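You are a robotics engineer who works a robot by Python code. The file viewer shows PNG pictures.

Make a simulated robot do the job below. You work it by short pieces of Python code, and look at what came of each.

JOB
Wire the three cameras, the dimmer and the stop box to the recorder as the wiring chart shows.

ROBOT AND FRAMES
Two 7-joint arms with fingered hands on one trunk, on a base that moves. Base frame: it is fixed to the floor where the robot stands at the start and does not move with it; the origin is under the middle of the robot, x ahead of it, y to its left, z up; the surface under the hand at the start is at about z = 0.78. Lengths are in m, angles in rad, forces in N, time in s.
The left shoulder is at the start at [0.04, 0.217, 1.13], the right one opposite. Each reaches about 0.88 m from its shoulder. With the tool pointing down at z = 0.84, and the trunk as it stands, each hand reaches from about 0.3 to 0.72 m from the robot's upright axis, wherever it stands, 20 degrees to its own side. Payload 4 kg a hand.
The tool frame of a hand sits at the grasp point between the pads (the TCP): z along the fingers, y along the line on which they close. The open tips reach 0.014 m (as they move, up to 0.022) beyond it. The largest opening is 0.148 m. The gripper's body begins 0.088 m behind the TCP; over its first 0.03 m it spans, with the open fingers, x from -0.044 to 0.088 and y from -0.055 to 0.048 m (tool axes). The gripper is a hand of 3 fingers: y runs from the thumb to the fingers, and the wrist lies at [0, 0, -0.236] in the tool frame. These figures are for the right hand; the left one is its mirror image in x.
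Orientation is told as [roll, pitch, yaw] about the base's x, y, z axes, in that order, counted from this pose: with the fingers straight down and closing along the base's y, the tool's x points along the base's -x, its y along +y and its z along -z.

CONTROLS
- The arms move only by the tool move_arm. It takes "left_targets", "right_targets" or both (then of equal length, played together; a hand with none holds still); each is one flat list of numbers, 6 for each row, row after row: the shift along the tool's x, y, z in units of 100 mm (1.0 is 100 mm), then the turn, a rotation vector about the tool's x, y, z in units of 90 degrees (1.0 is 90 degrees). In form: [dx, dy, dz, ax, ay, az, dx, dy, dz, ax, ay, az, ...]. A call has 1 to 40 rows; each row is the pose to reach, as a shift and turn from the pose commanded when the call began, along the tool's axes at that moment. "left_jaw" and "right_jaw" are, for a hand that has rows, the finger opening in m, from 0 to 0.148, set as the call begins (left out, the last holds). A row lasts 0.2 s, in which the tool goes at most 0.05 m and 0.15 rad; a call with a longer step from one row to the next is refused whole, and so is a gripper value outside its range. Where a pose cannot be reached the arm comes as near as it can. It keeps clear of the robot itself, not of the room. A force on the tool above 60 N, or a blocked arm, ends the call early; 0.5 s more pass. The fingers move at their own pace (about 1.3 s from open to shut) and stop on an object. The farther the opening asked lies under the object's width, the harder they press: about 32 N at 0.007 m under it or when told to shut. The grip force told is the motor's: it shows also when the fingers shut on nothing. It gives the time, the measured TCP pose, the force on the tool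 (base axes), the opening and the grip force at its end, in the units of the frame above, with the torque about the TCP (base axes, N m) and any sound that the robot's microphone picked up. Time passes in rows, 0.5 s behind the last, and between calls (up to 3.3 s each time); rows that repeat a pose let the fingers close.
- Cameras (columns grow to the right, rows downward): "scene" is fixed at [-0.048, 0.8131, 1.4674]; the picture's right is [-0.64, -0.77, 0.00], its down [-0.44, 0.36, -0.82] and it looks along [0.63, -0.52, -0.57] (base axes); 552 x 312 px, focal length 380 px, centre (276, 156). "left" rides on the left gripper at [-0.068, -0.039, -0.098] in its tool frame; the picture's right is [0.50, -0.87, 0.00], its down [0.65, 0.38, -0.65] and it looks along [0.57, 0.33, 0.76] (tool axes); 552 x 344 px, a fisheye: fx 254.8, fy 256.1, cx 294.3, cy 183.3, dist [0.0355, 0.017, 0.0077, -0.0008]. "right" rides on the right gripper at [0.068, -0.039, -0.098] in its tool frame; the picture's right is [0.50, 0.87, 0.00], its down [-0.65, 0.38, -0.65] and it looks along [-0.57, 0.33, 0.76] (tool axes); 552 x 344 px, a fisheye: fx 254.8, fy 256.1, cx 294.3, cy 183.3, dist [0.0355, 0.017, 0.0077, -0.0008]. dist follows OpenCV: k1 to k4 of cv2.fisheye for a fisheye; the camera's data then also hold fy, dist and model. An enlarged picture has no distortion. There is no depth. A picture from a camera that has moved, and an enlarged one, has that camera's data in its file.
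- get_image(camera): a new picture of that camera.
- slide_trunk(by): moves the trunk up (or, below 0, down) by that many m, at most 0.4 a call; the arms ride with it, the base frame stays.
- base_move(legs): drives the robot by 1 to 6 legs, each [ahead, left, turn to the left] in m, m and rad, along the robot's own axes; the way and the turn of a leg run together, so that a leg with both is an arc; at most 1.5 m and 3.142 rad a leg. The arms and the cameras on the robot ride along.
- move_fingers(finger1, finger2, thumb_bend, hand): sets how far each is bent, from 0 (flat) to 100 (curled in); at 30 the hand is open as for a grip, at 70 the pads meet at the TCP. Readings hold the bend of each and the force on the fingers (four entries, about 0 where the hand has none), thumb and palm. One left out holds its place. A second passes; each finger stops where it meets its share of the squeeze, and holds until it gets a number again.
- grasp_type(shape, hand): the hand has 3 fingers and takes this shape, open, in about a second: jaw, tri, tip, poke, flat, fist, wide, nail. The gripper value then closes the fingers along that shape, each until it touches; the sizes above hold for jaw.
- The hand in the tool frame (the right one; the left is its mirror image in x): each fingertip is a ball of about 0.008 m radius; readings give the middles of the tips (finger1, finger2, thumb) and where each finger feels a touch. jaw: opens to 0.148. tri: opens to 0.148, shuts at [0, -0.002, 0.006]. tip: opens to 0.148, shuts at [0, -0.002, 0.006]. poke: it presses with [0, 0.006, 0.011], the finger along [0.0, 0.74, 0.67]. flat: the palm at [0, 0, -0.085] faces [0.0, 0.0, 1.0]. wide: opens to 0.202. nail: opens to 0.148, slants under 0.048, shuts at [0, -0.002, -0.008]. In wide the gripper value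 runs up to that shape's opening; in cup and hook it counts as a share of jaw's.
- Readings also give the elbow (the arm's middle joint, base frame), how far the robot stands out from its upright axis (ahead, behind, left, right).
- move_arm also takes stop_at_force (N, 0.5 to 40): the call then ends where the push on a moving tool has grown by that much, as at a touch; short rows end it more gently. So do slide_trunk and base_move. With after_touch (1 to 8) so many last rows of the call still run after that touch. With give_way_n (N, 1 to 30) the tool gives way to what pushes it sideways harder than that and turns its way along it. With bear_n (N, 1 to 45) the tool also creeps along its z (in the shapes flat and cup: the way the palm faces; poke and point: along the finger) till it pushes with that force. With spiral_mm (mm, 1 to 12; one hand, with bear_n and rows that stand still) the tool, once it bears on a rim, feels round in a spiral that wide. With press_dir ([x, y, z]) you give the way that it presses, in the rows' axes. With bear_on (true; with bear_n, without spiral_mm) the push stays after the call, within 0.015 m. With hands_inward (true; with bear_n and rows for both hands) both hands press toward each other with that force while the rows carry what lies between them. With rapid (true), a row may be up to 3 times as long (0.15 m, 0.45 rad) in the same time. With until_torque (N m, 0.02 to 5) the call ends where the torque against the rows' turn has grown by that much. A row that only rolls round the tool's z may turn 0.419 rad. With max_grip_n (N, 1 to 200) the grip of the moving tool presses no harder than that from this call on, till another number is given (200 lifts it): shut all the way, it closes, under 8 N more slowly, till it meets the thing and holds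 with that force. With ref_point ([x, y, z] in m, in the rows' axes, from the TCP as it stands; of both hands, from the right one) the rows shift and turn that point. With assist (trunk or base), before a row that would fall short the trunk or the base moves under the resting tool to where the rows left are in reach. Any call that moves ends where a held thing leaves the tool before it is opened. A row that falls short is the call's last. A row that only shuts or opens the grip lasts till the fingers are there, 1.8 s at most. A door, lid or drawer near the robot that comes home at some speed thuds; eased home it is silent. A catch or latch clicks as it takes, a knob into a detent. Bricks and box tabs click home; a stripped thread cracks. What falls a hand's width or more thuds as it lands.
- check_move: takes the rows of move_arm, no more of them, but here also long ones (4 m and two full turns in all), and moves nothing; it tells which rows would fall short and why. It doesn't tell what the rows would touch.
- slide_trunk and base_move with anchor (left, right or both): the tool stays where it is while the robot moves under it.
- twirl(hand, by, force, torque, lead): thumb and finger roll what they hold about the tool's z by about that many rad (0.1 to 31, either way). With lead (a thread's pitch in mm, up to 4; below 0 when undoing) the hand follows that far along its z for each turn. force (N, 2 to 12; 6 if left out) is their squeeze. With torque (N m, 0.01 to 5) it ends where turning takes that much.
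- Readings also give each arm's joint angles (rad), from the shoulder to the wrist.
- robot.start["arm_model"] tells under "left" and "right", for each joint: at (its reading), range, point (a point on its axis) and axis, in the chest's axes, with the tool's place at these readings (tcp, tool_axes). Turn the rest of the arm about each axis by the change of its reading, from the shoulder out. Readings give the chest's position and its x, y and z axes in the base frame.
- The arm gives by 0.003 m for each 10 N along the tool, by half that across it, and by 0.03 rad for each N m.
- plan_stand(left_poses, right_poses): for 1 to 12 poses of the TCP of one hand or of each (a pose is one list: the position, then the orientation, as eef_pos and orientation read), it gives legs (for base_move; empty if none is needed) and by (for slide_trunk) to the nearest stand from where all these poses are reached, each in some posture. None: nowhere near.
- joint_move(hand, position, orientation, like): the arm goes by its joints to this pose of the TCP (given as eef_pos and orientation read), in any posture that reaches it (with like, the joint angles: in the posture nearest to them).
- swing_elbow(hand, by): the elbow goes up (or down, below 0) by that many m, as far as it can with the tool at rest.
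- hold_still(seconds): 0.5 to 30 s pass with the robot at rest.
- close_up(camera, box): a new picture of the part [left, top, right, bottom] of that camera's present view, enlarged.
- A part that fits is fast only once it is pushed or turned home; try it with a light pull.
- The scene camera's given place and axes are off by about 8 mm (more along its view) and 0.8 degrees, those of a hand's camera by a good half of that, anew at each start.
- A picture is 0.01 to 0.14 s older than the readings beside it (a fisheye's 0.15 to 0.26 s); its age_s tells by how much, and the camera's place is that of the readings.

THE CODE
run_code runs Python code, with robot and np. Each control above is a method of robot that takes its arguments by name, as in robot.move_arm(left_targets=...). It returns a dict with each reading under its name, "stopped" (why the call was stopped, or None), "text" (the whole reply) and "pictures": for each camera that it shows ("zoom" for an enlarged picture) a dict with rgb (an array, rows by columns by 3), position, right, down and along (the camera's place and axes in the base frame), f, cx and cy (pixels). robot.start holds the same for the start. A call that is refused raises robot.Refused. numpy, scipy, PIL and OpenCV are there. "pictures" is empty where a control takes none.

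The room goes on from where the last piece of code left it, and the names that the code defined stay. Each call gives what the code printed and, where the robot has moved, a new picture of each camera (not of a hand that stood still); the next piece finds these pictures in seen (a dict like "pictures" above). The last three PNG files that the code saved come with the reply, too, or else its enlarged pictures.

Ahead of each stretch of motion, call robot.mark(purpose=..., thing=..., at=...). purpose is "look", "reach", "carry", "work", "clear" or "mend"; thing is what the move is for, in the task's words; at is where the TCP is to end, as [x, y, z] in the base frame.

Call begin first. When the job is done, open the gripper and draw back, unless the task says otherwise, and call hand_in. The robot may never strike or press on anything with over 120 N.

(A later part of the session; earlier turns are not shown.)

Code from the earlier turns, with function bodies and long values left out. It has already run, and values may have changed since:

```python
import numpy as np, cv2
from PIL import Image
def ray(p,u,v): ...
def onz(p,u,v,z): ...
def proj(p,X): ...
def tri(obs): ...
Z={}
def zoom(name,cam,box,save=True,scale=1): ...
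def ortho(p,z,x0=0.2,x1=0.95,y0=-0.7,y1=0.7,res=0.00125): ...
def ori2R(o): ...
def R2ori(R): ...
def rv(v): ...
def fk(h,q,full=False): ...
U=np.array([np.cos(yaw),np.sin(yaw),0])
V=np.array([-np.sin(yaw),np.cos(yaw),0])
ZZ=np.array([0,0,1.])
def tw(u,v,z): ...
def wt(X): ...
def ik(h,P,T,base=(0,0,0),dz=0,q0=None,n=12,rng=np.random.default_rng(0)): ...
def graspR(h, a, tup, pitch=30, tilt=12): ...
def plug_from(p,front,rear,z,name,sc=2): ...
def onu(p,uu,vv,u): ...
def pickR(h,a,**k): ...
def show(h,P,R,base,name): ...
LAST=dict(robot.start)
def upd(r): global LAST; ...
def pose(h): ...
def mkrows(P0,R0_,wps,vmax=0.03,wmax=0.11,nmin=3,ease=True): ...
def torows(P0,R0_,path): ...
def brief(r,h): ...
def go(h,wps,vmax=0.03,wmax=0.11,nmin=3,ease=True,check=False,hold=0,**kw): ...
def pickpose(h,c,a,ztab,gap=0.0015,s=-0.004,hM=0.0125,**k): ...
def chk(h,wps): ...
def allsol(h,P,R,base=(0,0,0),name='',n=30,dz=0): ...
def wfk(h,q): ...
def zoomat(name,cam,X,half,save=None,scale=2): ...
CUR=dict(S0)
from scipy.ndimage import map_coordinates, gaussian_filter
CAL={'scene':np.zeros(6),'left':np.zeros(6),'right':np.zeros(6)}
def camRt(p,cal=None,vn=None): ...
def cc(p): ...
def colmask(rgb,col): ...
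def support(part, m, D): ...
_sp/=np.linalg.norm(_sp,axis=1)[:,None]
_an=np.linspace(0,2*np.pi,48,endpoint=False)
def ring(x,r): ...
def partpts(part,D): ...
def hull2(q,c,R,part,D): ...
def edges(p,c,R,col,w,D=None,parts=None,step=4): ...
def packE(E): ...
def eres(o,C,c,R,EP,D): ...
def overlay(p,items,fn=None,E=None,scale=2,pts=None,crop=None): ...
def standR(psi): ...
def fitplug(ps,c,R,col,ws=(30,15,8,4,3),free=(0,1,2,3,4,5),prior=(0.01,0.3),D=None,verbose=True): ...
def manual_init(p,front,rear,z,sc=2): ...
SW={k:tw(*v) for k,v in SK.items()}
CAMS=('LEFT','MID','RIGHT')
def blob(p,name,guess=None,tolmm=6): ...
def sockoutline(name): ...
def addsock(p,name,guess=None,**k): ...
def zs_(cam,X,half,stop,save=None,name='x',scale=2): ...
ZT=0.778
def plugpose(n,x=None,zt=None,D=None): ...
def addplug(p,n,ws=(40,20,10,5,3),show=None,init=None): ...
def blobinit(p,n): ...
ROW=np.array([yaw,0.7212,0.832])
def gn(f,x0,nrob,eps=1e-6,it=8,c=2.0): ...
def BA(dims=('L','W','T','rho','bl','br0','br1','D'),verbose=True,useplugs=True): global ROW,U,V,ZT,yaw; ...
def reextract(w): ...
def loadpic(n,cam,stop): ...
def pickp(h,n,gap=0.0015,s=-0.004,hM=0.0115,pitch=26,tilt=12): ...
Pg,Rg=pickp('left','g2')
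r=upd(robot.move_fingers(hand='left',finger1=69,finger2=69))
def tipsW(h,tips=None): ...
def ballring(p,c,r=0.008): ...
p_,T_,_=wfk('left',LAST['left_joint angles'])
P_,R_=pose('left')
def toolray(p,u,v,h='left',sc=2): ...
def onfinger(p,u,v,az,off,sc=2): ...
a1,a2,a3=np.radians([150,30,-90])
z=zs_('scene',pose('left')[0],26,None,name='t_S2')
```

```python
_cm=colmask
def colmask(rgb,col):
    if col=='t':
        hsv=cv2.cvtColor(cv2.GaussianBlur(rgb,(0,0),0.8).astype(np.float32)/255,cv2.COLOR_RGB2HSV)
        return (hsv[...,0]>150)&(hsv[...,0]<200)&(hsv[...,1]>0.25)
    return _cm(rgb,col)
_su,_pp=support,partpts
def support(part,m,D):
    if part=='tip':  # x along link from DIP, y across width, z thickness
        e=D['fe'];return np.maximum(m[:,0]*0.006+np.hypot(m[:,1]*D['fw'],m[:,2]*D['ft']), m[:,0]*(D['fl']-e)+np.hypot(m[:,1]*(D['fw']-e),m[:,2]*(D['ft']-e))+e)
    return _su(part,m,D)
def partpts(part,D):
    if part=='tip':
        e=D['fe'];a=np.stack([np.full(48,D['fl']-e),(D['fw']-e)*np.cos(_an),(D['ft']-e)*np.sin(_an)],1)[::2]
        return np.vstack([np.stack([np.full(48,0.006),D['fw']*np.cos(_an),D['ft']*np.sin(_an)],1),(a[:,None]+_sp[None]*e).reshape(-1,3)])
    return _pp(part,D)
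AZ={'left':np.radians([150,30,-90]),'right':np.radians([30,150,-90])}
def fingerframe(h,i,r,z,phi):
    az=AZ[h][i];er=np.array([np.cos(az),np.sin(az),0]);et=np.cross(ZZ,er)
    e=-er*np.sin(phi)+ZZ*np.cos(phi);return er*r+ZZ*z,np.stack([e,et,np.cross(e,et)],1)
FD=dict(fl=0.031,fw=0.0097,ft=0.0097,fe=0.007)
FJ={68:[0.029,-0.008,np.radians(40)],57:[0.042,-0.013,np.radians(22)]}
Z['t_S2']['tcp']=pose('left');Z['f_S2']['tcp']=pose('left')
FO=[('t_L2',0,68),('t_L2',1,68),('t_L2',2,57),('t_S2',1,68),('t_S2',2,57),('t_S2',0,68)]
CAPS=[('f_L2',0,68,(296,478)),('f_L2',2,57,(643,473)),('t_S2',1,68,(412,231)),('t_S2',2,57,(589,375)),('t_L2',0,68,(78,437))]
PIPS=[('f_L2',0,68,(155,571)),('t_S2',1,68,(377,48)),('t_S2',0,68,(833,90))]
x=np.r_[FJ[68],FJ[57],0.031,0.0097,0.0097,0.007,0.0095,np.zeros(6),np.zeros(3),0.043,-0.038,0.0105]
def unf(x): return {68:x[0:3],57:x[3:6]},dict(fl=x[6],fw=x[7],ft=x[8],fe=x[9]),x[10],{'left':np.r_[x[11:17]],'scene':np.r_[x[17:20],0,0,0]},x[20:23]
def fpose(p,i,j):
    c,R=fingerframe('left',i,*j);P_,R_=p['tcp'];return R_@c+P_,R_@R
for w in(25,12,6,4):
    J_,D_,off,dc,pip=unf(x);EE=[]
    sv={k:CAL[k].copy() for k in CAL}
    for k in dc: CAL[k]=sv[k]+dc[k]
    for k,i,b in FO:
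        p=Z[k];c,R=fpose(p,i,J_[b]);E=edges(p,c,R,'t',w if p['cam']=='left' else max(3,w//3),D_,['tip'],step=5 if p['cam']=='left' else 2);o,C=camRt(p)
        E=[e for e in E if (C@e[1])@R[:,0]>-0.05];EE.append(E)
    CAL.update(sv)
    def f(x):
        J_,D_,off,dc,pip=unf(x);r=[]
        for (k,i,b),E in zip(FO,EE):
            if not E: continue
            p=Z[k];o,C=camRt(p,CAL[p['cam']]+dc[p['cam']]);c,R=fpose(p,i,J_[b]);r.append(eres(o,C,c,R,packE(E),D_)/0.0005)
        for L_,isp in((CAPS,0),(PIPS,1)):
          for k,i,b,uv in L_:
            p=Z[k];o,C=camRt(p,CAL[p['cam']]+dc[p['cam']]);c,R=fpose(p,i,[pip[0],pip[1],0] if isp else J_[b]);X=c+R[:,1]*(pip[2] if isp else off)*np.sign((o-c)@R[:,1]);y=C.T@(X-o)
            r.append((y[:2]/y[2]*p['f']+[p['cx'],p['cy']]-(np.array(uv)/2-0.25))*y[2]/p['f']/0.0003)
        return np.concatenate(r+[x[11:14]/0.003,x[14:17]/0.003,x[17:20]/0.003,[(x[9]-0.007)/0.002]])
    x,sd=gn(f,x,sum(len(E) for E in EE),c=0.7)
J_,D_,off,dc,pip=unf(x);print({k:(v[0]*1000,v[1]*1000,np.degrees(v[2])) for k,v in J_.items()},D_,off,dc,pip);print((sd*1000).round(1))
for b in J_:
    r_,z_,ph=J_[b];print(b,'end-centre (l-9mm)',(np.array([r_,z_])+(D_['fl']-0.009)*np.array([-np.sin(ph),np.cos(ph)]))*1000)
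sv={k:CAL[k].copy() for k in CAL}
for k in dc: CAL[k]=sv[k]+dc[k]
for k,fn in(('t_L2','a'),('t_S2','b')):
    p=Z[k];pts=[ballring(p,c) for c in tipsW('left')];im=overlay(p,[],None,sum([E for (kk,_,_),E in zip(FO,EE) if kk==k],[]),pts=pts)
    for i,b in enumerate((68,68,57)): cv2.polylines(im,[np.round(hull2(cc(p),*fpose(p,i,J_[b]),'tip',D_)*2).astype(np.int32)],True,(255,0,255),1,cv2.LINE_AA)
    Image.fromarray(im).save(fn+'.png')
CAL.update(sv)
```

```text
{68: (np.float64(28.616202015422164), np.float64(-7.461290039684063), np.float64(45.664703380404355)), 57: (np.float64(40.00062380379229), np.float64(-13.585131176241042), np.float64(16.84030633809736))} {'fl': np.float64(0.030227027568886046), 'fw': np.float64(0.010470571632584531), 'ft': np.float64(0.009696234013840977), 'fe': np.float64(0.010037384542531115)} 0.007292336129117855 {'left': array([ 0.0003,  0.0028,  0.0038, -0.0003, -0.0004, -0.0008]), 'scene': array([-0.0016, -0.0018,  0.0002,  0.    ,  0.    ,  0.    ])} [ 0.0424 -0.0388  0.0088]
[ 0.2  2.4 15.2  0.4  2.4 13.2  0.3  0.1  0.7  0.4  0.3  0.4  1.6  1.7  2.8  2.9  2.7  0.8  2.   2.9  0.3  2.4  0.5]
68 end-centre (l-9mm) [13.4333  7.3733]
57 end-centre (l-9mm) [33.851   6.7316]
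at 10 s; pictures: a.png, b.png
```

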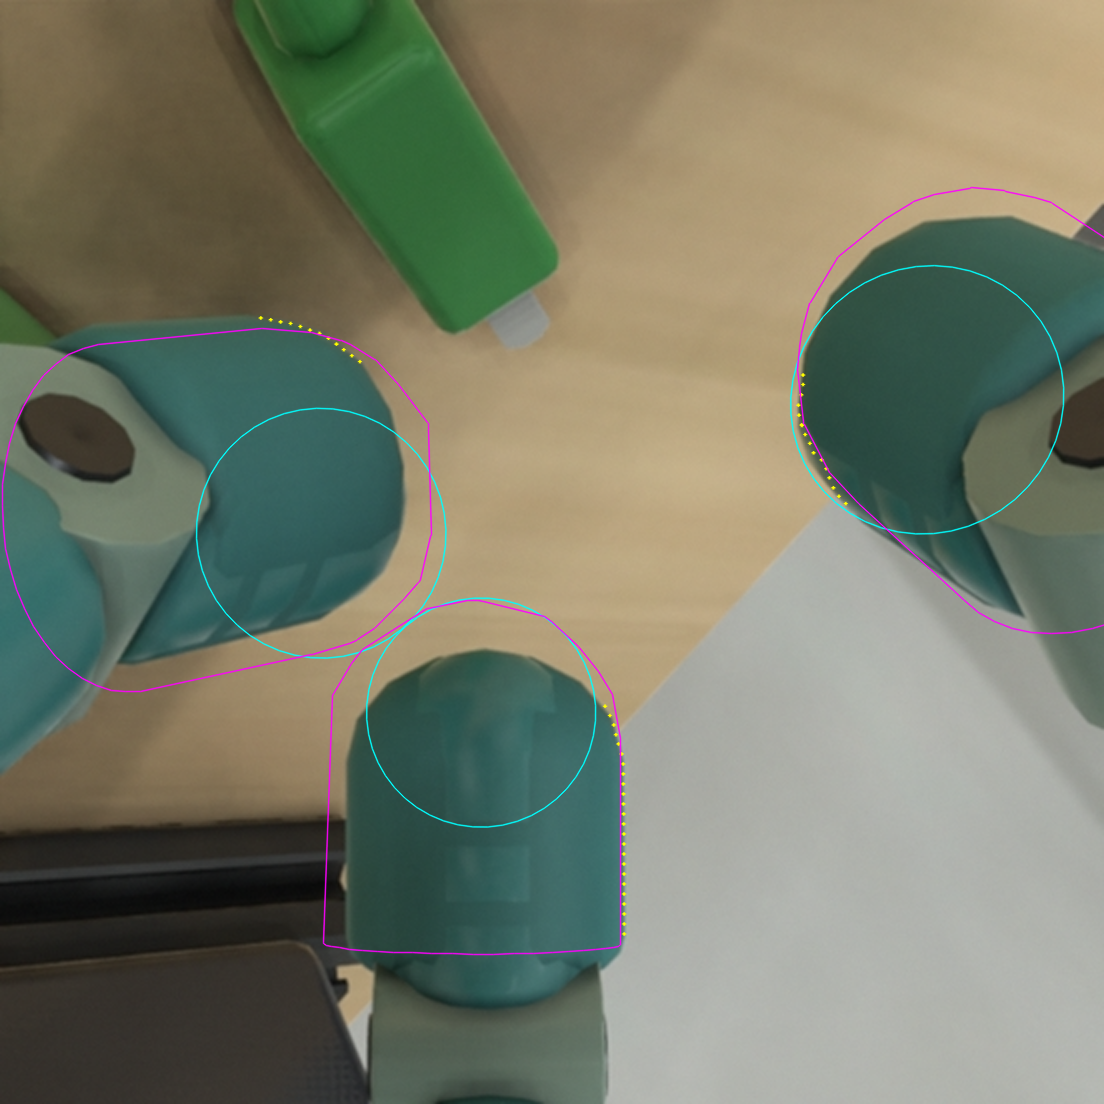

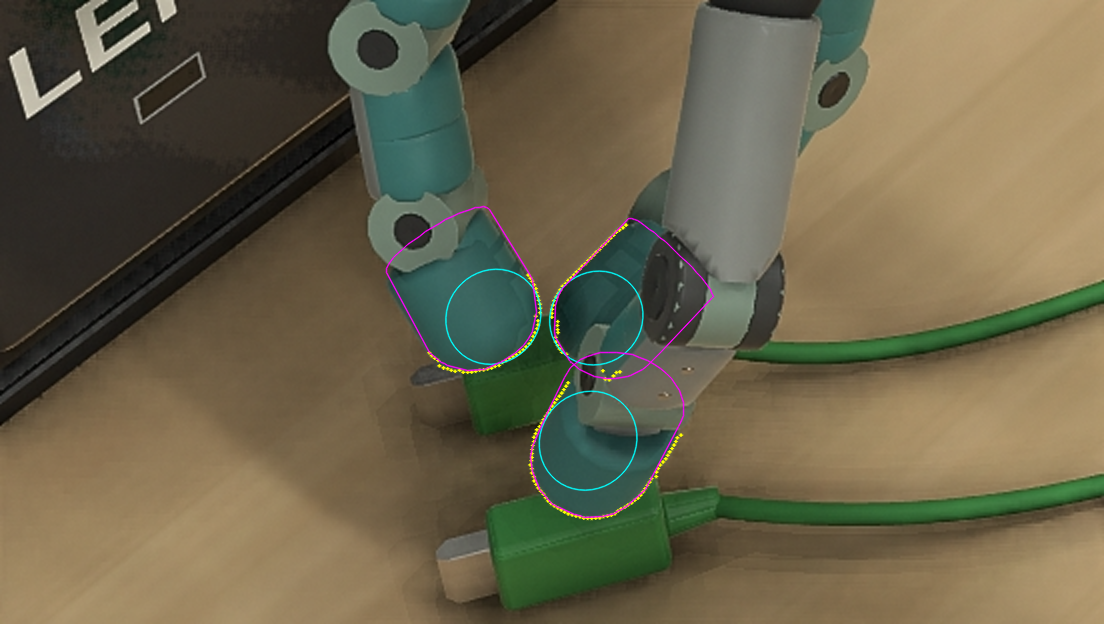

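```python
from scipy.ndimage import gaussian_filter1d
def contourE(p,col,keep,step=6):
    M=colmask(p['rgb'],col).astype(np.uint8);cs,_=cv2.findContours(M,cv2.RETR_LIST,cv2.CHAIN_APPROX_NONE);out=[];Mf=cv2.GaussianBlur(M.astype(np.float32),(0,0),2)
    for c_ in cs:
        c_=c_[:,0].astype(float)
        if len(c_)<80: continue
        s=gaussian_filter1d(c_,2,axis=0,mode='wrap');tn=gaussian_filter1d(c_,6,axis=0,mode='wrap',order=1)
        for e,t in list(zip(s,tn))[::step]:
            if not keep(*(e*2)): continue
            t=t/np.linalg.norm(t);n=np.array([t[1],-t[0]])
            if map_coordinates(Mf,[[e[1]+3*n[1]],[e[0]+3*n[0]]],order=1)[0]>map_coordinates(Mf,[[e[1]-3*n[1]],[e[0]-3*n[0]]],order=1)[0]: n=-n
            d0=np.array([(e[0]-p['cx'])/p['f'],(e[1]-p['cy'])/p['f'],1]);m=np.cross(d0,[t[0],t[1],0]);m/=np.linalg.norm(m)
            out.append(('tip',m if m[:2]@n>0 else -m,e))
    return out
p=Z['t_L2']
EE[0]=contourE(p,'t',lambda u,v:(110<u<420 and v<340 and v>300) or (240<u<420 and 300<v<640) or (170<u<300 and 615<v<660))
EE[1]=contourE(p,'t',lambda u,v:335<u<635 and 640<v<930)
EE[2]=contourE(p,'t',lambda u,v:(790<u<1070 and 200<v<245) or (790<u<930 and 200<v<570) or (930<u<990 and v>555 and v<610 and v>555+(u-930)*0.6))
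EE[5]=[e for e in EE[5] if e[2][1]*2<360]
x=np.r_[FJ[68],FJ[57],0.03,0.0097,0.0097,0.007,0.0095,np.zeros(6),np.zeros(3),0.043,-0.038,0.0105]
def f(x):
    J_,D_,off,dc,pip=unf(x);r=[]
    for (k,i,b),E in zip(FO,EE):
        p=Z[k];o,C=camRt(p,CAL[p['cam']]+dc[p['cam']]);c,R=fpose(p,i,J_[b]);r.append(eres(o,C,c,R,packE(E),D_)/(0.0005 if p['cam']=='left' else 0.001))
    for L_,isp in((CAPS,0),(PIPS,1)):
      for k,i,b,uv in L_:
        p=Z[k];o,C=camRt(p,CAL[p['cam']]+dc[p['cam']]);c,R=fpose(p,i,[pip[0],pip[1],0] if isp else J_[b]);X=c+R[:,1]*(pip[2] if isp else off)*np.sign((o-c)@R[:,1]);y=C.T@(X-o)
        r.append((y[:2]/y[2]*p['f']+[p['cx'],p['cy']]-(np.array(uv)/2-0.25))*y[2]/p['f']/0.0003)
    return np.concatenate(r+[x[11:14]/0.0015,x[14:17]/0.003,x[17:20]/0.002,[(x[9]-0.007)/0.002]])
x,sd=gn(f,x,sum(len(E) for E in EE),c=1.0,it=12)
J_,D_,off,dc,pip=unf(x);print({k:np.round((v[0]*1000,v[1]*1000,np.degrees(v[2])),1) for k,v in J_.items()},D_,off,dc,pip);print((sd*1000).round(1),np.median(np.abs(f(x))))
for b in J_:
    r_,z_,ph=J_[b];print(b,'end-centre (l-9mm)',(np.array([r_,z_])+(D_['fl']-0.009)*np.array([-np.sin(ph),np.cos(ph)]))*1000)
sv={k:CAL[k].copy() for k in CAL}
for k in dc: CAL[k]=sv[k]+dc[k]
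for k,fn in(('t_L2','a'),('t_S2','b')):
    p=Z[k];pts=[ballring(p,c) for c in tipsW('left')];im=overlay(p,[],None,sum([E for (kk,_,_),E in zip(FO,EE) if kk==k],[]),pts=pts)
    for i,b in enumerate((68,68,57)): cv2.polylines(im,[np.round(hull2(cc(p),*fpose(p,i,J_[b]),'tip',D_)*2).astype(np.int32)],True,(255,0,255),1,cv2.LINE_AA)
    Image.fromarray(im).save(fn+'.png')
CAL.update(sv)
```

```text
{68: array([29.9, -7.7, 38.1]), 57: array([ 39.8, -12.7,  17.8])} {'fl': np.float64(0.028399147180312615), 'fw': np.float64(0.009709426051250157), 'ft': np.float64(0.009605914942170295), 'fe': np.float64(0.007968972543670709)} 0.007857005595641226 {'left': array([-0.0004,  0.0023,  0.0027,  0.0045, -0.0026, -0.0043]), 'scene': array([-0.0021, -0.0018,  0.0002,  0.    ,  0.    ,  0.    ])} [ 0.0435 -0.0378  0.0074]
[ 0.2  1.4 13.9  0.3  1.4 12.4  0.5  0.1  0.1  0.6  0.3  0.4  0.9  1.   2.7  2.8  2.3  0.5  1.2  1.9  0.3  1.4  0.5] 0.6394778354729055
68 end-centre (l-9mm) [17.8823  7.5469]
57 end-centre (l-9mm) [33.857   5.7784]
at 10 s; pictures: a.png, b.png
```

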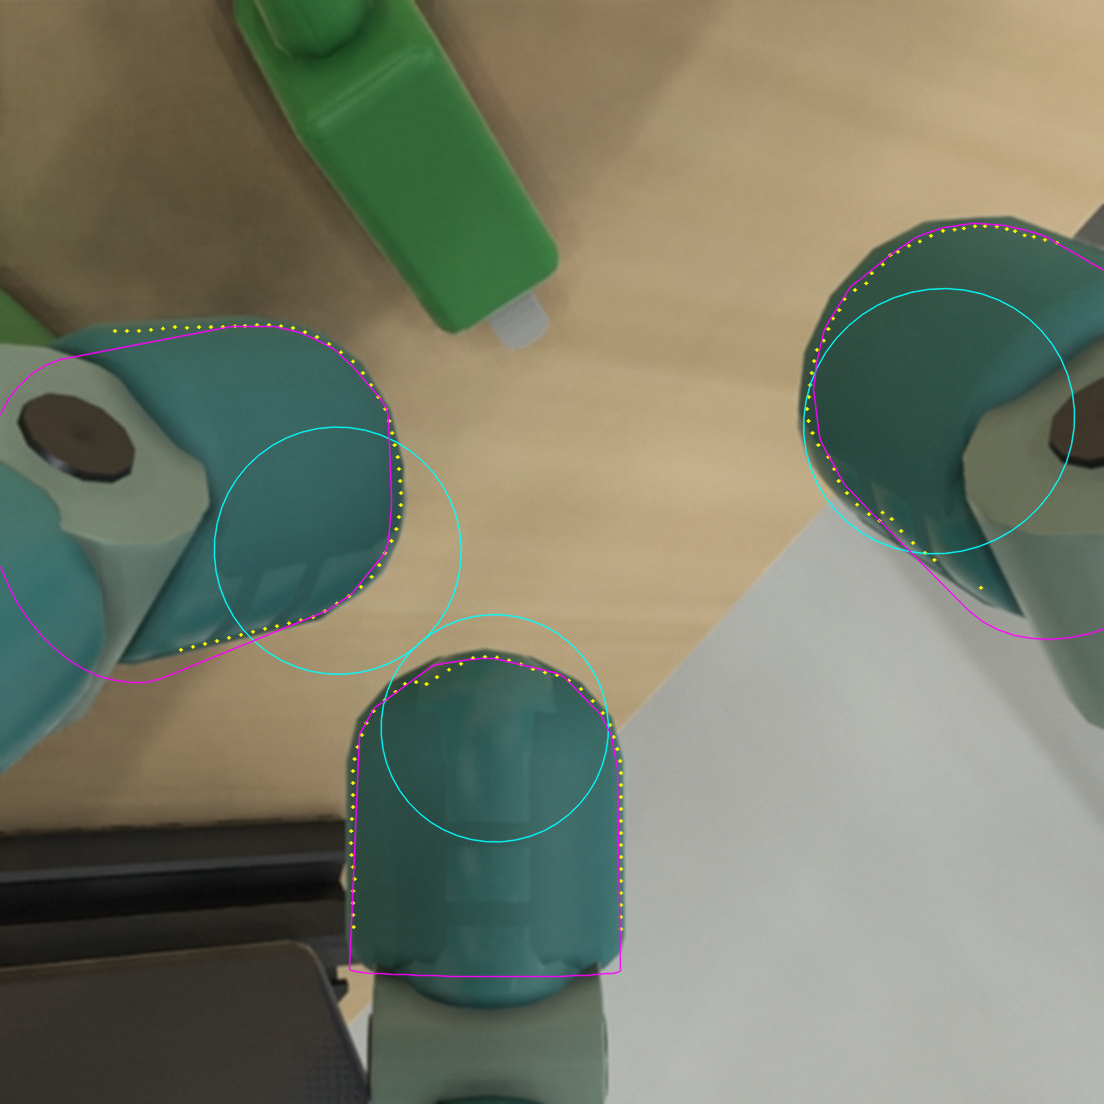

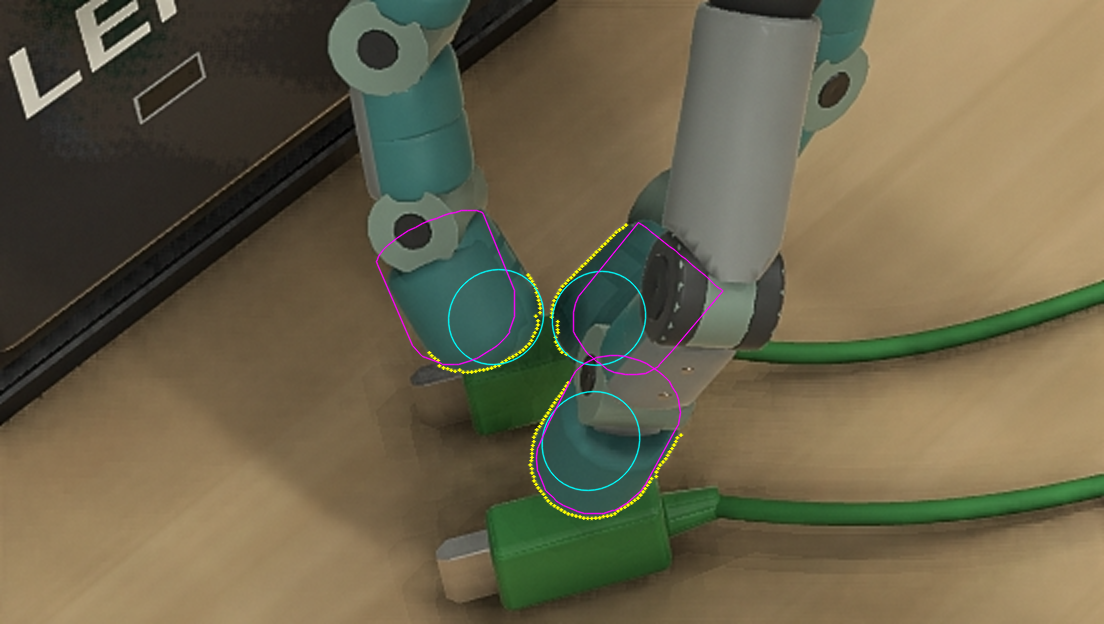

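```python
r=upd(robot.hold_still(seconds=0.5));brief(r,'left')
z=zs_('left',tipsW('left').mean(0),70,'L2',name='t_L2b')
_=overlay(z,[(*plugpose('g2'),'g')],'a',pts=[ballring(z,c) for c in tipsW('left')])
z=zs_('scene',pose('left')[0],26,None,name='t_S2b')
_=overlay(z,[],'b',pts=[ballring(z,c) for c in tipsW('left')])
```

```text
t 10.7 stopped None | uvz [0.6272 0.494  0.8364] F(uvz) [-0.3 -0.3 -0.5] T [ 0.02 -0.01  0.01] w 0.023 gf 0.2
   q [1.346, 1.117, -1.496, 1.288, 1.644, -1.906, 0.524] elb [0.343 0.463 1.089] bend [68.0, 69.0, 57.0] ff [0.0, 0.0, 0.1, 0.0, 0.1, 0.1] tips [[-0.0088, 0.005, 0.0059], [0.0099, 0.0051, 0.0064], [0.0006, -0.0309, 0.0055]]
at 11 s; pictures: scene, a.png, b.png
```

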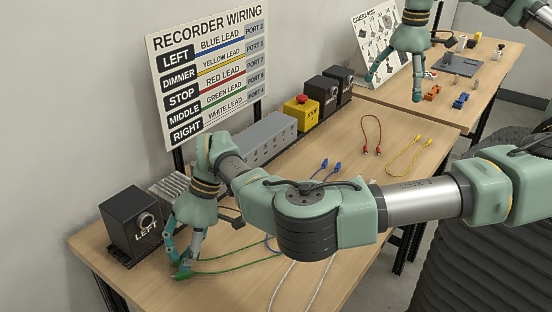

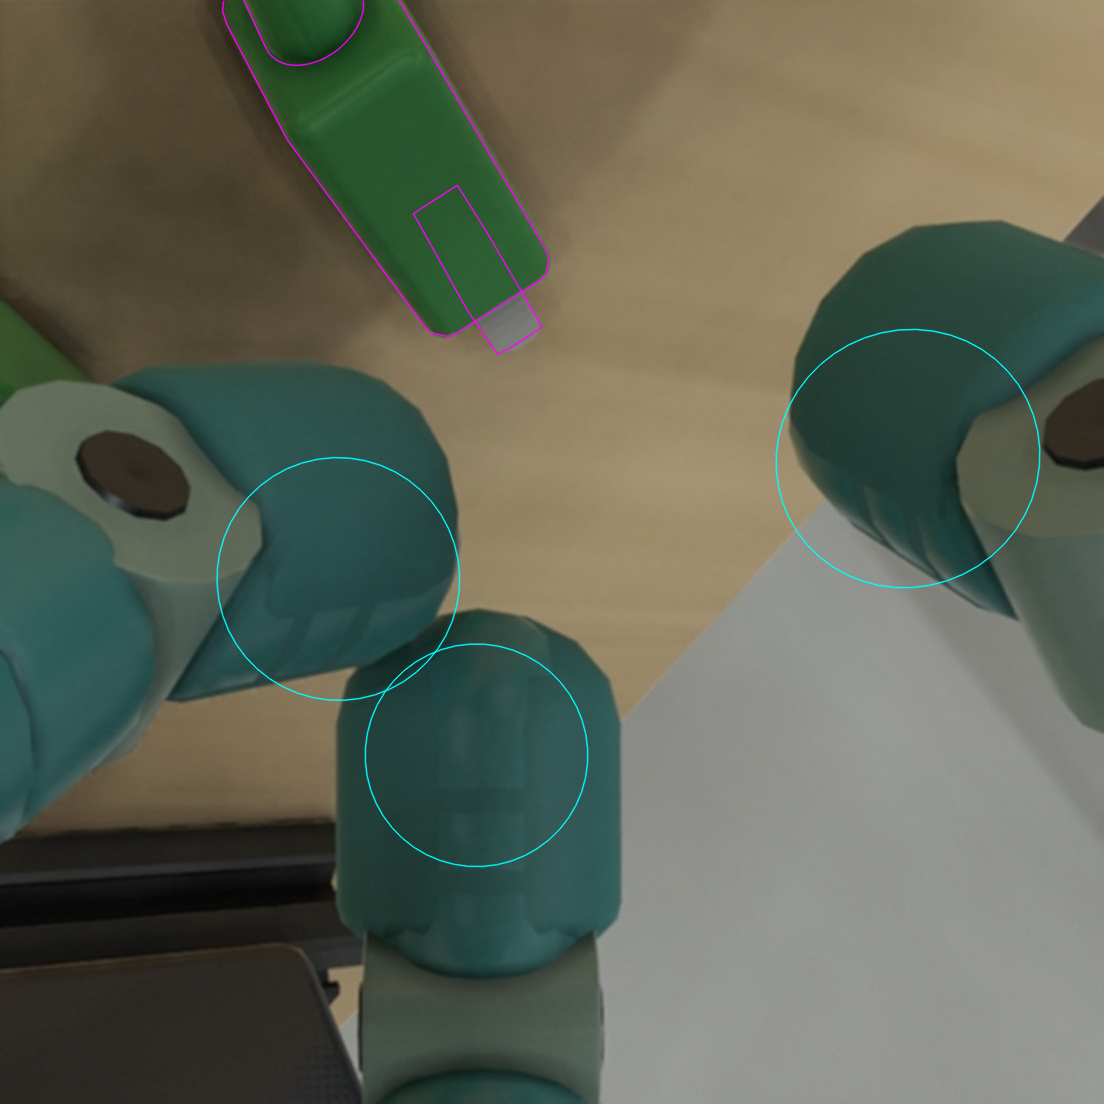

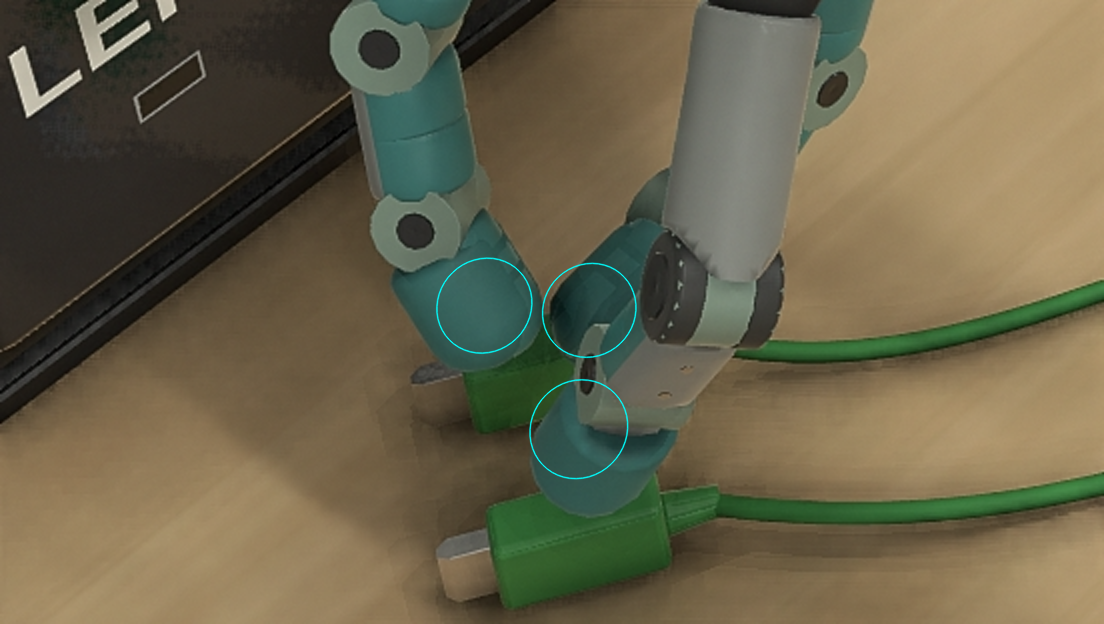

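```python
Z['t_S2b']['tcp']=pose('left')
z=zoom('f_L2b','left',[150,60,500,300],save=False);z['cam']='left';z['stop']='L2';z['tcp']=pose('left')
def darkcap(p,uv,rad=22):
    G=p['rgb'].astype(np.float32);u,v=int(uv[0]/2),int(uv[1]/2);x0,y0=max(0,u-rad),max(0,v-rad);A=G[y0:v+rad,x0:u+rad];M=((A[...,1]-A[...,0])<3)&(A.mean(2)<90)
    n,lab,stt,cen=cv2.connectedComponentsWithStats(M.astype(np.uint8));i=1+np.argmin(np.linalg.norm(cen[1:]-[u-x0,v-y0],axis=1));return tuple((cen[i]+[x0,y0]+0.25)*2)
FO=[('t_L2b',0,68),('t_L2b',1,68),('t_L2b',2,57),('t_S2b',1,68),('t_S2b',2,57),('t_S2b',0,68)]
CAPS=[('t_L2b',0,68,(132,475)),('f_L2b',2,57,(643,473)),('t_S2b',1,68,(415,231)),('t_S2b',2,57,(589,375))]
PIPS=[('f_L2b',0,68,darkcap(z,(170,580),25)),('t_S2b',1,68,(379,49)),('t_S2b',0,68,(832,90))];print(PIPS)
p=Z['t_L2b']
EE[0]=contourE(p,'t',lambda u,v:(170<u<470 and 350<v<390) or (300<u<470 and 350<v<600) or (220<u<335 and 660<v<700 and v<740-0.2*u))
EE[1]=contourE(p,'t',lambda u,v:(330<u<350 and 710<v<900) or (445<u<635 and 602<v<900))
EE[2]=contourE(p,'t',lambda u,v:(780<u<1070 and 200<v<250) or (780<u<860 and 200<v<540))
for j in range(3): EE[j]=[(k,m,e) for k,m,e in EE[j]]
x=np.r_[FJ[68],FJ[57],0.03,0.0097,0.0097,0.007,0.0095,np.zeros(6),np.zeros(3),0.043,-0.038,0.0105]
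x,sd=gn(f,x,sum(len(E) for E in EE),c=1.0,it=12)
J_,D_,off,dc,pip=unf(x);print({k:np.round((v[0]*1000,v[1]*1000,np.degrees(v[2])),1) for k,v in J_.items()},D_,off,dc,pip);print((sd*1000).round(1),np.median(np.abs(f(x))))
for b in J_:
    r_,z_,ph=J_[b];print(b,'end-centre (l-9mm)',(np.array([r_,z_])+(D_['fl']-0.009)*np.array([-np.sin(ph),np.cos(ph)]))*1000)
sv={k:CAL[k].copy() for k in CAL}
for k in dc: CAL[k]=sv[k]+dc[k]
for k,fn in(('t_L2b','a'),('t_S2b','b')):
    p=Z[k];pts=[ballring(p,c) for c in tipsW('left')];im=overlay(p,[],None,sum([E for (kk,_,_),E in zip(FO,EE) if kk==k],[]),pts=pts)
    for i,b in enumerate((68,68,57)): cv2.polylines(im,[np.round(hull2(cc(p),*fpose(p,i,J_[b]),'tip',D_)*2).astype(np.int32)],True,(255,0,255),1,cv2.LINE_AA)
    Image.fromarray(im).save(fn+'.png')
CAL.update(sv)
```

```text
[('f_L2b', 0, 68, (np.float64(174.008), np.float64(576.292))), ('t_S2b', 1, 68, (379, 49)), ('t_S2b', 0, 68, (832, 90))]
{68: array([27.5, -5.8, 42.8]), 57: array([ 41. , -11.4,  18.5])} {'fl': np.float64(0.029198118327364204), 'fw': np.float64(0.00996530341174975), 'ft': np.float64(0.009666721139943196), 'fe': np.float64(0.007860441299718999)} 0.008009657725608842 {'left': array([-0.0006,  0.0007,  0.0002,  0.0013, -0.0019, -0.0005]), 'scene': array([-0.0021, -0.    , -0.0003,  0.    ,  0.    ,  0.    ])} [ 0.0428 -0.0362  0.0081]
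[ 0.2  1.4 14.8  0.3  1.4 12.1  0.4  0.1  0.1  0.6  0.3  0.4  0.9  1.   2.7  2.8  2.3  0.5  1.2  1.9  0.3  1.4  0.5] 0.22423310471095942
68 end-centre (l-9mm) [13.7853  9.0646]
57 end-centre (l-9mm) [34.6027  7.7361]
at 11 s; pictures: a.png, b.png
```

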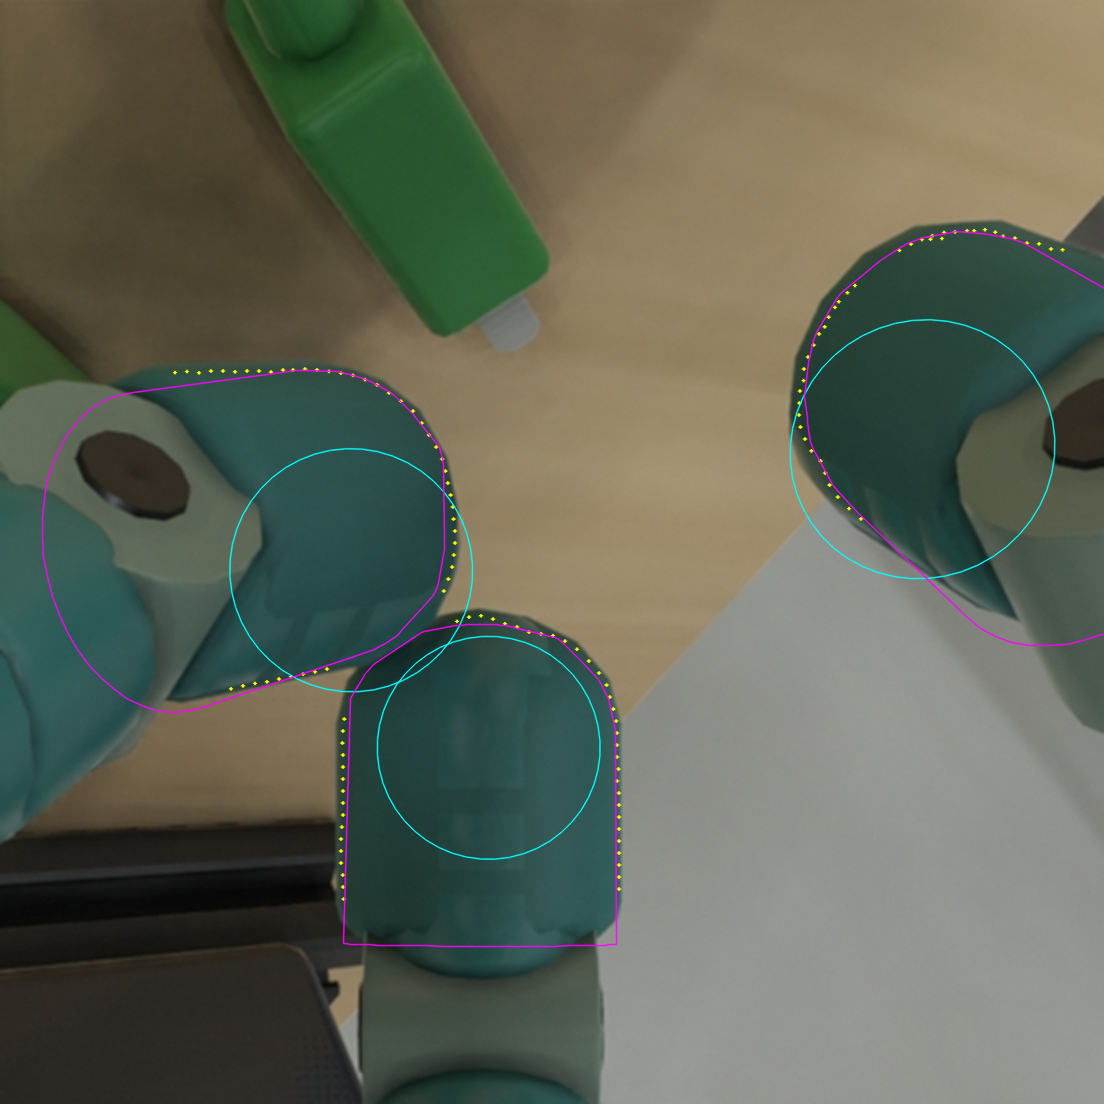

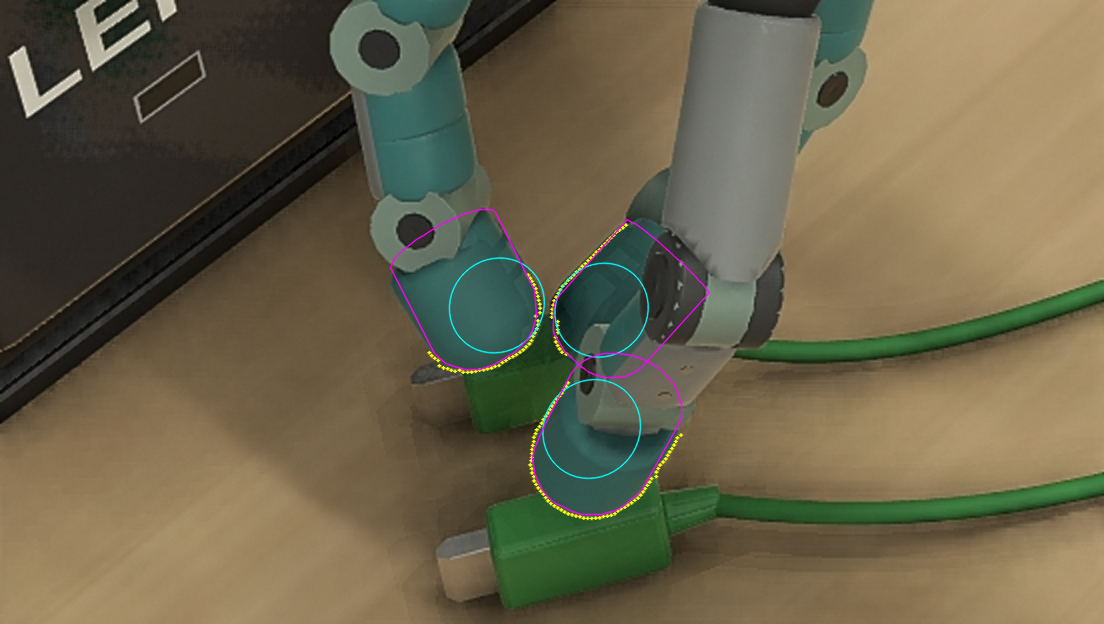

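```python
def tdR(a,th=55,roll=0):
    a=np.array([a[0],a[1],0.]);a/=np.linalg.norm(a);t=np.radians(th)
    z=a*np.sin(t)-ZZ*np.cos(t);y=-a*np.cos(t)-ZZ*np.sin(t);return rv(a*np.radians(roll))@np.stack([np.cross(y,z),y,z],1)
def near(h,P,R,q0,name,base=(0,0,0),dz=0):
    s=ik(h,P,R,base,dz,q0=np.array(q0),n=1)
    print(name,h,*( [np.round(s[0][0],2),'elb',wt(s[0][1]).round(2),'m %.2f'%s[0][2]] if s else ['none']));return s[0][0] if s else q0
q=LAST['left_joint angles']
c,R=plugpose('g2');q=near('left',c,tdR(R[:,0]),q,'g2');qg=q
for n in['LEFT','DIM',1,3,6,'MID']: q=near('left',SW[n]-U*0.025,tdR(U),q,n)
for n in['b1','w2']: c,R=plugpose(n);q=near('left',c,tdR(R[:,0]),q,n)
allsol('left',tw(0.42,-0.335,0.79),tdR(-V),name='yellow left')
allsol('left',plugpose('w2')[0],tdR(plugpose('w2')[1][:,0]),name='w2 left')
allsol('left',SW['MID']-U*0.025,tdR(U),name='MID left')
for n in['RIGHT','STOP',7]: allsol('right',SW[n]-U*0.025,tdR(U),name=str(n)+' right',n=16)
for n in['r2','w2']:
  for th in(55,45): allsol('right',plugpose(n)[0],tdR(plugpose(n)[1][:,0],th),name=n+' right %d'%th,n=16)
```

```text
g2 left [ 1.26  1.18 -1.85  1.63  0.93 -1.65 -0.54] elb [0.32 0.48 1.07] m 0.71
LEFT left [ 1.66  1.37 -2.26  1.39  0.4  -0.2  -1.6 ] elb [0.27 0.52 1.12] m 0.30
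DIM left [ 1.6   1.28 -2.16  1.68  0.39 -0.63 -1.32] elb [0.3  0.5  1.12] m 0.40
1 left [ 1.55  1.08 -2.1   1.82  0.5  -1.   -1.1 ] elb [0.35 0.46 1.11] m 0.47
3 left [ 1.52  0.88 -2.05  1.84  0.62 -1.23 -0.97] elb [0.4  0.4  1.11] m 0.51
6 left [ 1.49  0.56 -1.99  1.72  0.81 -1.46 -0.84] elb [0.44 0.29 1.09] m 0.58
MID left none
b1 left [ 1.48  0.73 -2.15  1.58 -0.07  0.2  -1.8 ] elb [0.42 0.35 1.09] m 0.42
w2 left [ 1.44  0.88 -2.19  2.11 -0.06 -0.21 -1.79] elb [0.39 0.4  1.08] m 0.37
yellow left 24
    q [ 0.47 -0.27 -0.52  1.48  1.08 -1.51  2.89] elb [0.24 0.05 0.83] m 0.11
    q [ 1.03  0.11 -1.47  1.48  1.18 -0.69 -2.93] elb [0.4  0.14 0.95] m 0.08
    q [ 1.42  0.03 -2.06  1.48  0.57 -0.22 -2.05] elb [0.44 0.1  1.06] m 0.43
    q [ 0.75  0.01 -1.04  1.48 -2.52  1.07 -0.57] elb [0.34 0.12 0.87] m 0.34
    q [ 1.07  0.11 -1.53  1.48 -2.3   0.64 -0.08] elb [0.41 0.14 0.96] m 0.51
    q [ 1.3   0.08 -1.88  1.48 -2.35  0.35  0.43] elb [0.43 0.12 1.03] m 0.48
    q [ 1.52 -0.04 -2.23  1.48  2.86  0.2   1.88] elb [0.43 0.08 1.1 ] m 0.00
w2 left 23
    q [ 0.27  0.68 -0.53  2.11  1.5  -1.2   3.  ] elb [0.24 0.39 0.85] m 0.00
    q [ 1.38  0.9  -2.11  2.11  0.21 -0.22 -2.08] elb [0.39 0.41 1.07] m 0.40
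    q [ 0.13  0.24 -0.06  2.11 -2.68  1.87 -1.32] elb [0.18 0.27 0.78] m 0.18
    q [ 0.3   0.71 -0.58  2.11 -2.28  1.14 -0.75] elb [0.25 0.4  0.86] m 0.40
    q [ 0.6   0.91 -1.05  2.11 -2.18  0.75 -0.44] elb [0.3  0.43 0.94] m 0.40
    q [ 0.97  0.97 -1.55  2.11 -2.25  0.45 -0.08] elb [0.34 0.43 1.  ] m 0.40
    q [ 1.28  0.93 -1.96  2.11 -2.66  0.25  0.52] elb [0.38 0.42 1.05] m 0.20
    q [ 1.46  0.87 -2.23  2.11  2.86  0.22  1.37] elb [0.4  0.4  1.09] m 0.00
MID left 0
RIGHT right 7
    q [ 0.79 -0.02  0.24  1.18  0.59 -1.28  3.  ] elb [ 0.26 -0.28  0.89] m 0.00
    q [ 1.08  0.56 -1.13  1.18  0.93 -0.76 -2.45] elb [ 0.23 -0.45  0.99] m 0.55
    q [ 1.33  0.6  -1.66  1.18  0.89 -0.54 -2.12] elb [ 0.24 -0.47  1.05] m 0.88
    q [ 0.84 -0.16  0.5   1.18  2.86  1.32 -1.07] elb [ 0.28 -0.25  0.91] m 0.00
    q [ 0.89  0.43 -0.67  1.18 -2.77  0.96 -0.07] elb [ 0.23 -0.42  0.93] m 0.09
    q [ 0.94 -0.28  0.82  1.18  2.7   1.32 -1.3 ] elb [ 0.3  -0.21  0.94] m 0.12
    q [ 1.4  -0.4   1.82  1.18  2.35  1.12 -1.88] elb [ 0.35 -0.19  1.07] m 0.00
STOP right 11
    q [ 0.9   0.12 -0.93  1.35  0.52 -1.27 -2.06] elb [ 0.27 -0.31  0.92] m 0.52
    q [ 1.39  0.22 -1.81  1.35  0.7  -1.02 -1.4 ] elb [ 0.32 -0.35  1.06] m 0.62
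    q [ 0.66 -0.24 -0.26  1.35  2.67  1.29 -0.26] elb [ 0.24 -0.19  0.87] m 0.16
    q [ 1.67  0.05 -2.36  1.35 -2.86  0.8   1.79] elb [ 0.34 -0.3   1.15] m 0.00
7 right 9
    q [ 0.77 -0.37 -0.66  1.09  0.08 -1.26 -2.19] elb [ 0.27 -0.13  0.91] m 0.03
    q [ 1.   -0.2  -1.16  1.09  0.43 -1.31 -1.77] elb [ 0.31 -0.2   0.95] m 0.20
    q [ 1.34 -0.16 -1.77  1.09  0.76 -1.18 -1.34] elb [ 0.34 -0.22  1.04] m 0.24
    q [ 1.01 -0.19 -1.17  1.09  2.84  1.31  0.65] elb [ 0.31 -0.2   0.95] m 0.02
    q [ 1.46 -0.2  -2.    1.09 -2.86  1.08  1.36] elb [ 0.35 -0.2   1.08] m 0.00
r2 right 55 0
r2 right 45 12
    q [ 1.02  0.15 -0.62  0.74  2.35 -2.53  2.27] elb [ 0.29 -0.33  0.96] m 0.33
    q [ 1.22  0.27 -1.39  0.74  2.7  -2.01  1.9 ] elb [ 0.3  -0.37  1.01] m 0.17
    q [ 1.37 -0.35  1.86  0.74 -0.43 -2.47  1.38] elb [ 0.35 -0.21  1.05] m 0.05
    q [ 1.48 -0.29  2.28  0.74 -1.   -2.18  1.18] elb [ 0.35 -0.22  1.08] m 0.11
    q [ 1.5   0.19 -2.35  0.74 -2.86 -1.69  1.45] elb [ 0.33 -0.35  1.08] m 0.00
    q [ 1.24 -0.36  1.46  0.74  0.81  2.86  2.32] elb [ 0.34 -0.2   1.02] m 0.00
    q [ 1.31  0.28 -1.66  0.74 -1.48  1.88 -2.57] elb [ 0.31 -0.37  1.03] m 0.43
    q [ 1.5  -0.27  2.35  0.74  0.57  2.14  2.83] elb [ 0.35 -0.23  1.08] m 0.13
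    q [ 1.54  0.14 -2.55  0.74 -0.54  1.67 -2.79] elb [ 0.33 -0.34  1.1 ] m 0.01
w2 right 55 0
w2 right 45 0
at 11 s; pictures: none, as the robot has not moved
```

```python
def onv(p,uu,vv,v):
    o,d=ray(cc(p),uu/2-.25,vv/2-.25); return wt(o+d*(v-o@V)/(d@V))
print('lens',onv(Z['leftS'],313,384,SW['LEFT']@V),onv(Z['f_S2'],328,137,SW['LEFT']@V),'lens low',onv(Z['leftS'],290,465,SW['LEFT']@V))
print('rail front',wt(onz(cc(Z['f_S2']),208/2,472/2,ZT)),'rail top',wt(tri([(cc(Z['f_S2']),204/2,432/2),(cc(Z['left_L1']),1083/2,165/2)])[0]))
for n,px in {'rec top':(103,335)}.items(): print(n,wt(onu(cc(Z['portS']),px[0]/2,px[1]/2,ROW[1])))
print('cam top',wt(onu(cc(Z['leftS']),428/2,157/2,ROW[1])))
# feed the fingertip evidence into the camera offsets as a prior is not needed; loosen the unsettled first stop
VSTOP={'L1':4}
FB=np.array([30,57,68.5,75]);FT=np.array([[85,8],[34.6,7.7],[14,8.5],[2.5,7]])*1e-3;FDp=np.array([[82,-12],[41,-11.4],[27.5,-6],[20,-3]])*1e-3;FP=np.array([[73,-47],[53,-40],[42.8,-36],[37,-34]])*1e-3
def fpt(T_,b): return np.array([np.interp(b,FB,T_[:,0]),np.interp(b,FB,T_[:,1])])
def handsph(h,bend):
    S=[]
    for i,b in enumerate(bend):
        er=np.array([np.cos(AZ[h][i]),np.sin(AZ[h][i]),0]);t,d,p_=[er*x[0]+ZZ*x[1] for x in(fpt(FT,b),fpt(FDp,b),fpt(FP,b))];bs=er*0.04-ZZ*0.088
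        n=['f1','f2','th'][i]
        S+=[(n+'tip',t,0.01),(n+'dist',(t+d)/2,0.0105),(n+'dip',d,0.0095),(n+'mid',(d+p_)/2,0.009),(n+'pip',p_,0.012),(n+'prox',(p_+bs)/2,0.011),(n+'base',bs-ZZ*0.008,0.017)]
    s=-1 if h=='left' else 1
    S+=[('body',np.array([0,0,-0.115]),0.046),('neck',np.array([0,0,-0.16]),0.04),('neck2',np.array([0,0,-0.195]),0.048),('wrist',np.array([0,0,-0.236]),0.068),('cam',np.array([s*0.076,-0.043,-0.104]),0.02)]
    return S
def envboxes():
    u0=ROW[1];g=lambda k:SW[k]@V;B={'rail':([u0-0.012,-0.47,0],[u0+0.09,0.57,0.802]),'rec':([u0,g(8)-0.032,0],[u0+0.08,g(1)+0.032,0.879]),'chart':([u0+0.08,-0.1,0],[u0+0.2,0.4,1.25]),'wall':([u0+0.11,-1,0],[u0+0.3,1.5,2]),
     'dim':([u0,g('DIM')-0.044,0],[u0+0.08,g('DIM')+0.044,0.888]),'stop':([u0,g('STOP')-0.044,0],[u0+0.08,g('STOP')+0.044,0.88]),'button':([u0+0.018,g('STOP')-0.02,0],[u0+0.06,g('STOP')+0.02,0.91])}
    for k in CAMS: B[k]=([u0,g(k)-0.044,0],[u0+0.08,g(k)+0.044,0.917]);B[k+'lens']=([u0-0.013,g(k)-0.018,0.872],[u0,g(k)+0.018,0.909])
    return B
def clear(h,path,bend=None,extra=None,top=3):
    S=handsph(h,bend or LAST[h+'_bend']);C=np.array([s[1] for s in S]);Rr=np.array([s[2] for s in S]);B=envboxes();B.update(extra or {});res={}
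    Mx=np.stack([U,V,ZZ],1)
    for j,(P_,R_) in enumerate(path):
        X=(C@R_.T+P_)@Mx
        for k,(lo,hi) in list(B.items())+[('table',([0.31,-0.48,0],[0.85,0.6,ZT]))]:
            d=np.linalg.norm(X-np.clip(X,lo,hi),axis=1)-Rr;i=int(np.argmin(d))
            if k not in res or d[i]<res[k][0]: res[k]=(d[i],S[i][0],j)
    print('   clearance mm:',[(k,round(v[0]*1000,1),v[1],v[2]) for k,v in sorted(res.items(),key=lambda x:x[1][0])[:top]])
def pairM(b): 
    t=fpt(FT,b);return np.array([0,t[0]/2,t[1]]),t[0]*np.cos(np.pi/6)
OPEN=63.2;TH=71.5
def pairpose(X,a,th,b=OPEN,roll=0):
    R=tdR(a,th,roll);return X-R@pairM(b)[0],R
def tipplan(n,out,th=35,h0=0.019,ax=-0.002):
    c,R=plugpose(n);a=R[:,0];lat=np.cross(ZZ,a);lat=lat*np.sign(lat@out);half=pairM(OPEN)[1]
    X0=np.array([c[0],c[1],ZT+h0])+a*ax+lat*(half-0.017)
    return X0,a,lat
X0,a,lat=tipplan('g1',plugpose('g1')[0]-plugpose('g2')[0]);print(pairM(OPEN),wt(X0),wt(a),wt(lat))
Ph,Rh=pairpose(X0+ZZ*0.025,a,35)
P0,R0_=pose('left')
clear('left',mkrows(P0,R0_,[(Ph,Rh)]));clear('left',[pairpose(X0,a,35),pairpose(X0+lat*0.016+ZZ*0.006,a,35)],[OPEN,OPEN,TH],top=4)
go('left',[(Ph,Rh)],check=True)
```

```text
lens [0.71   0.5037 0.8904] [0.7134 0.5037 0.8895] lens low [0.7281 0.5037 0.8558]
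rail front [0.7289 0.563  0.7796] rail top [0.7256 0.5616 0.8004]
rec top [0.7213 0.2979 0.8757]
cam top [0.7213 0.4606 0.9145]
(array([0.    , 0.0117, 0.0081]), np.float64(0.020346325529954745)) [0.6536 0.4792 0.7986] [0.5614 0.8275 0.    ] [ 0.8275 -0.5614 -0.    ]
   clearance mm: [('LEFTlens', np.float64(25.6), 'f2pip', 4), ('table', np.float64(32.0), 'f1tip', 3), ('LEFT', np.float64(33.9), 'f2pip', 7)]
   clearance mm: [('table', np.float64(9.0), 'f1tip', 0), ('rail', np.float64(15.7), 'f2tip', 1), ('LEFTlens', np.float64(19.6), 'thpip', 1), ('LEFT', np.float64(27.6), 'f2tip', 1)]
17 rows: every row is in reach
left fingertips at the last pose, as now bent (base frame): [[0.512, 0.626, 0.829], [0.529, 0.62, 0.829], [0.531, 0.651, 0.85]]
at 11 s; pictures: scene
```

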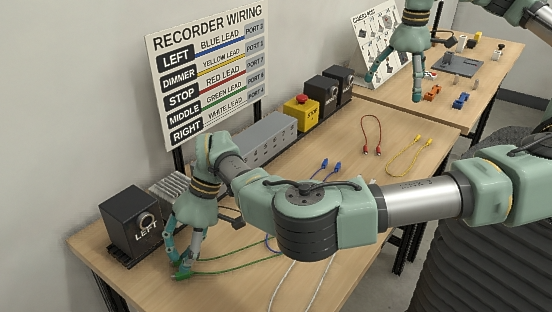

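```python
def fing(h,f1=None,f2=None,th=None):
    kw={k:float(v) for k,v in dict(finger1=f1,finger2=f2,thumb_bend=th).items() if v is not None}
    r=upd(robot.move_fingers(hand=h,**kw));brief(r,h);return r
def mark(purpose,thing,P): robot.mark(purpose=purpose,thing=thing,at=[float(x) for x in P])
mark('reach','green lead, first plug',pairpose(X0,a,35)[0])
fing('left',OPEN,OPEN,TH)
r=go('left',[(Ph,Rh)],hold=1)
```

```text
t 11.6 stopped None | uvz [0.6273 0.4938 0.8364] F(uvz) [-0.3  0.1  0.7] T [ 0.01 -0.    0.01] w 0.0098 gf 0.1
   q [1.346, 1.117, -1.496, 1.288, 1.644, -1.906, 0.524] elb [0.343 0.463 1.089] bend [63.0, 63.0, 70.0] ff [0.0, 0.0, 0.0, 0.0, 0.0, 0.1] tips [[-0.018, 0.0103, 0.0071], [0.0173, 0.0105, 0.0059], [-0.0005, -0.0059, 0.0052]]
t 15.5 stopped None | uvz [0.6533 0.4826 0.838 ] F(uvz) [-0.3  0.6 -0.4] T [ 0.02 -0.01  0.02] w 0.0097 gf 0.0
   q [1.318, 1.189, -1.518, 1.473, 1.363, -1.646, -1.021] elb [0.321 0.483 1.09 ] bend [63.0, 63.0, 70.0] ff [0.1, 0.1, 0.0, 0.1, 0.1, 0.0] tips [[-0.018, 0.0103, 0.0071], [0.0173, 0.0105, 0.0059], [-0.0005, -0.0059, 0.0052]]
   > left joints allow a turn about the tool's z of: [1.92, -4.014]
   err mm(uvz) [-3.1 -0.7  1. ] deg [-0.11 -0.15  0.29] rows 18
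at 15 s; pictures: scene, left
```

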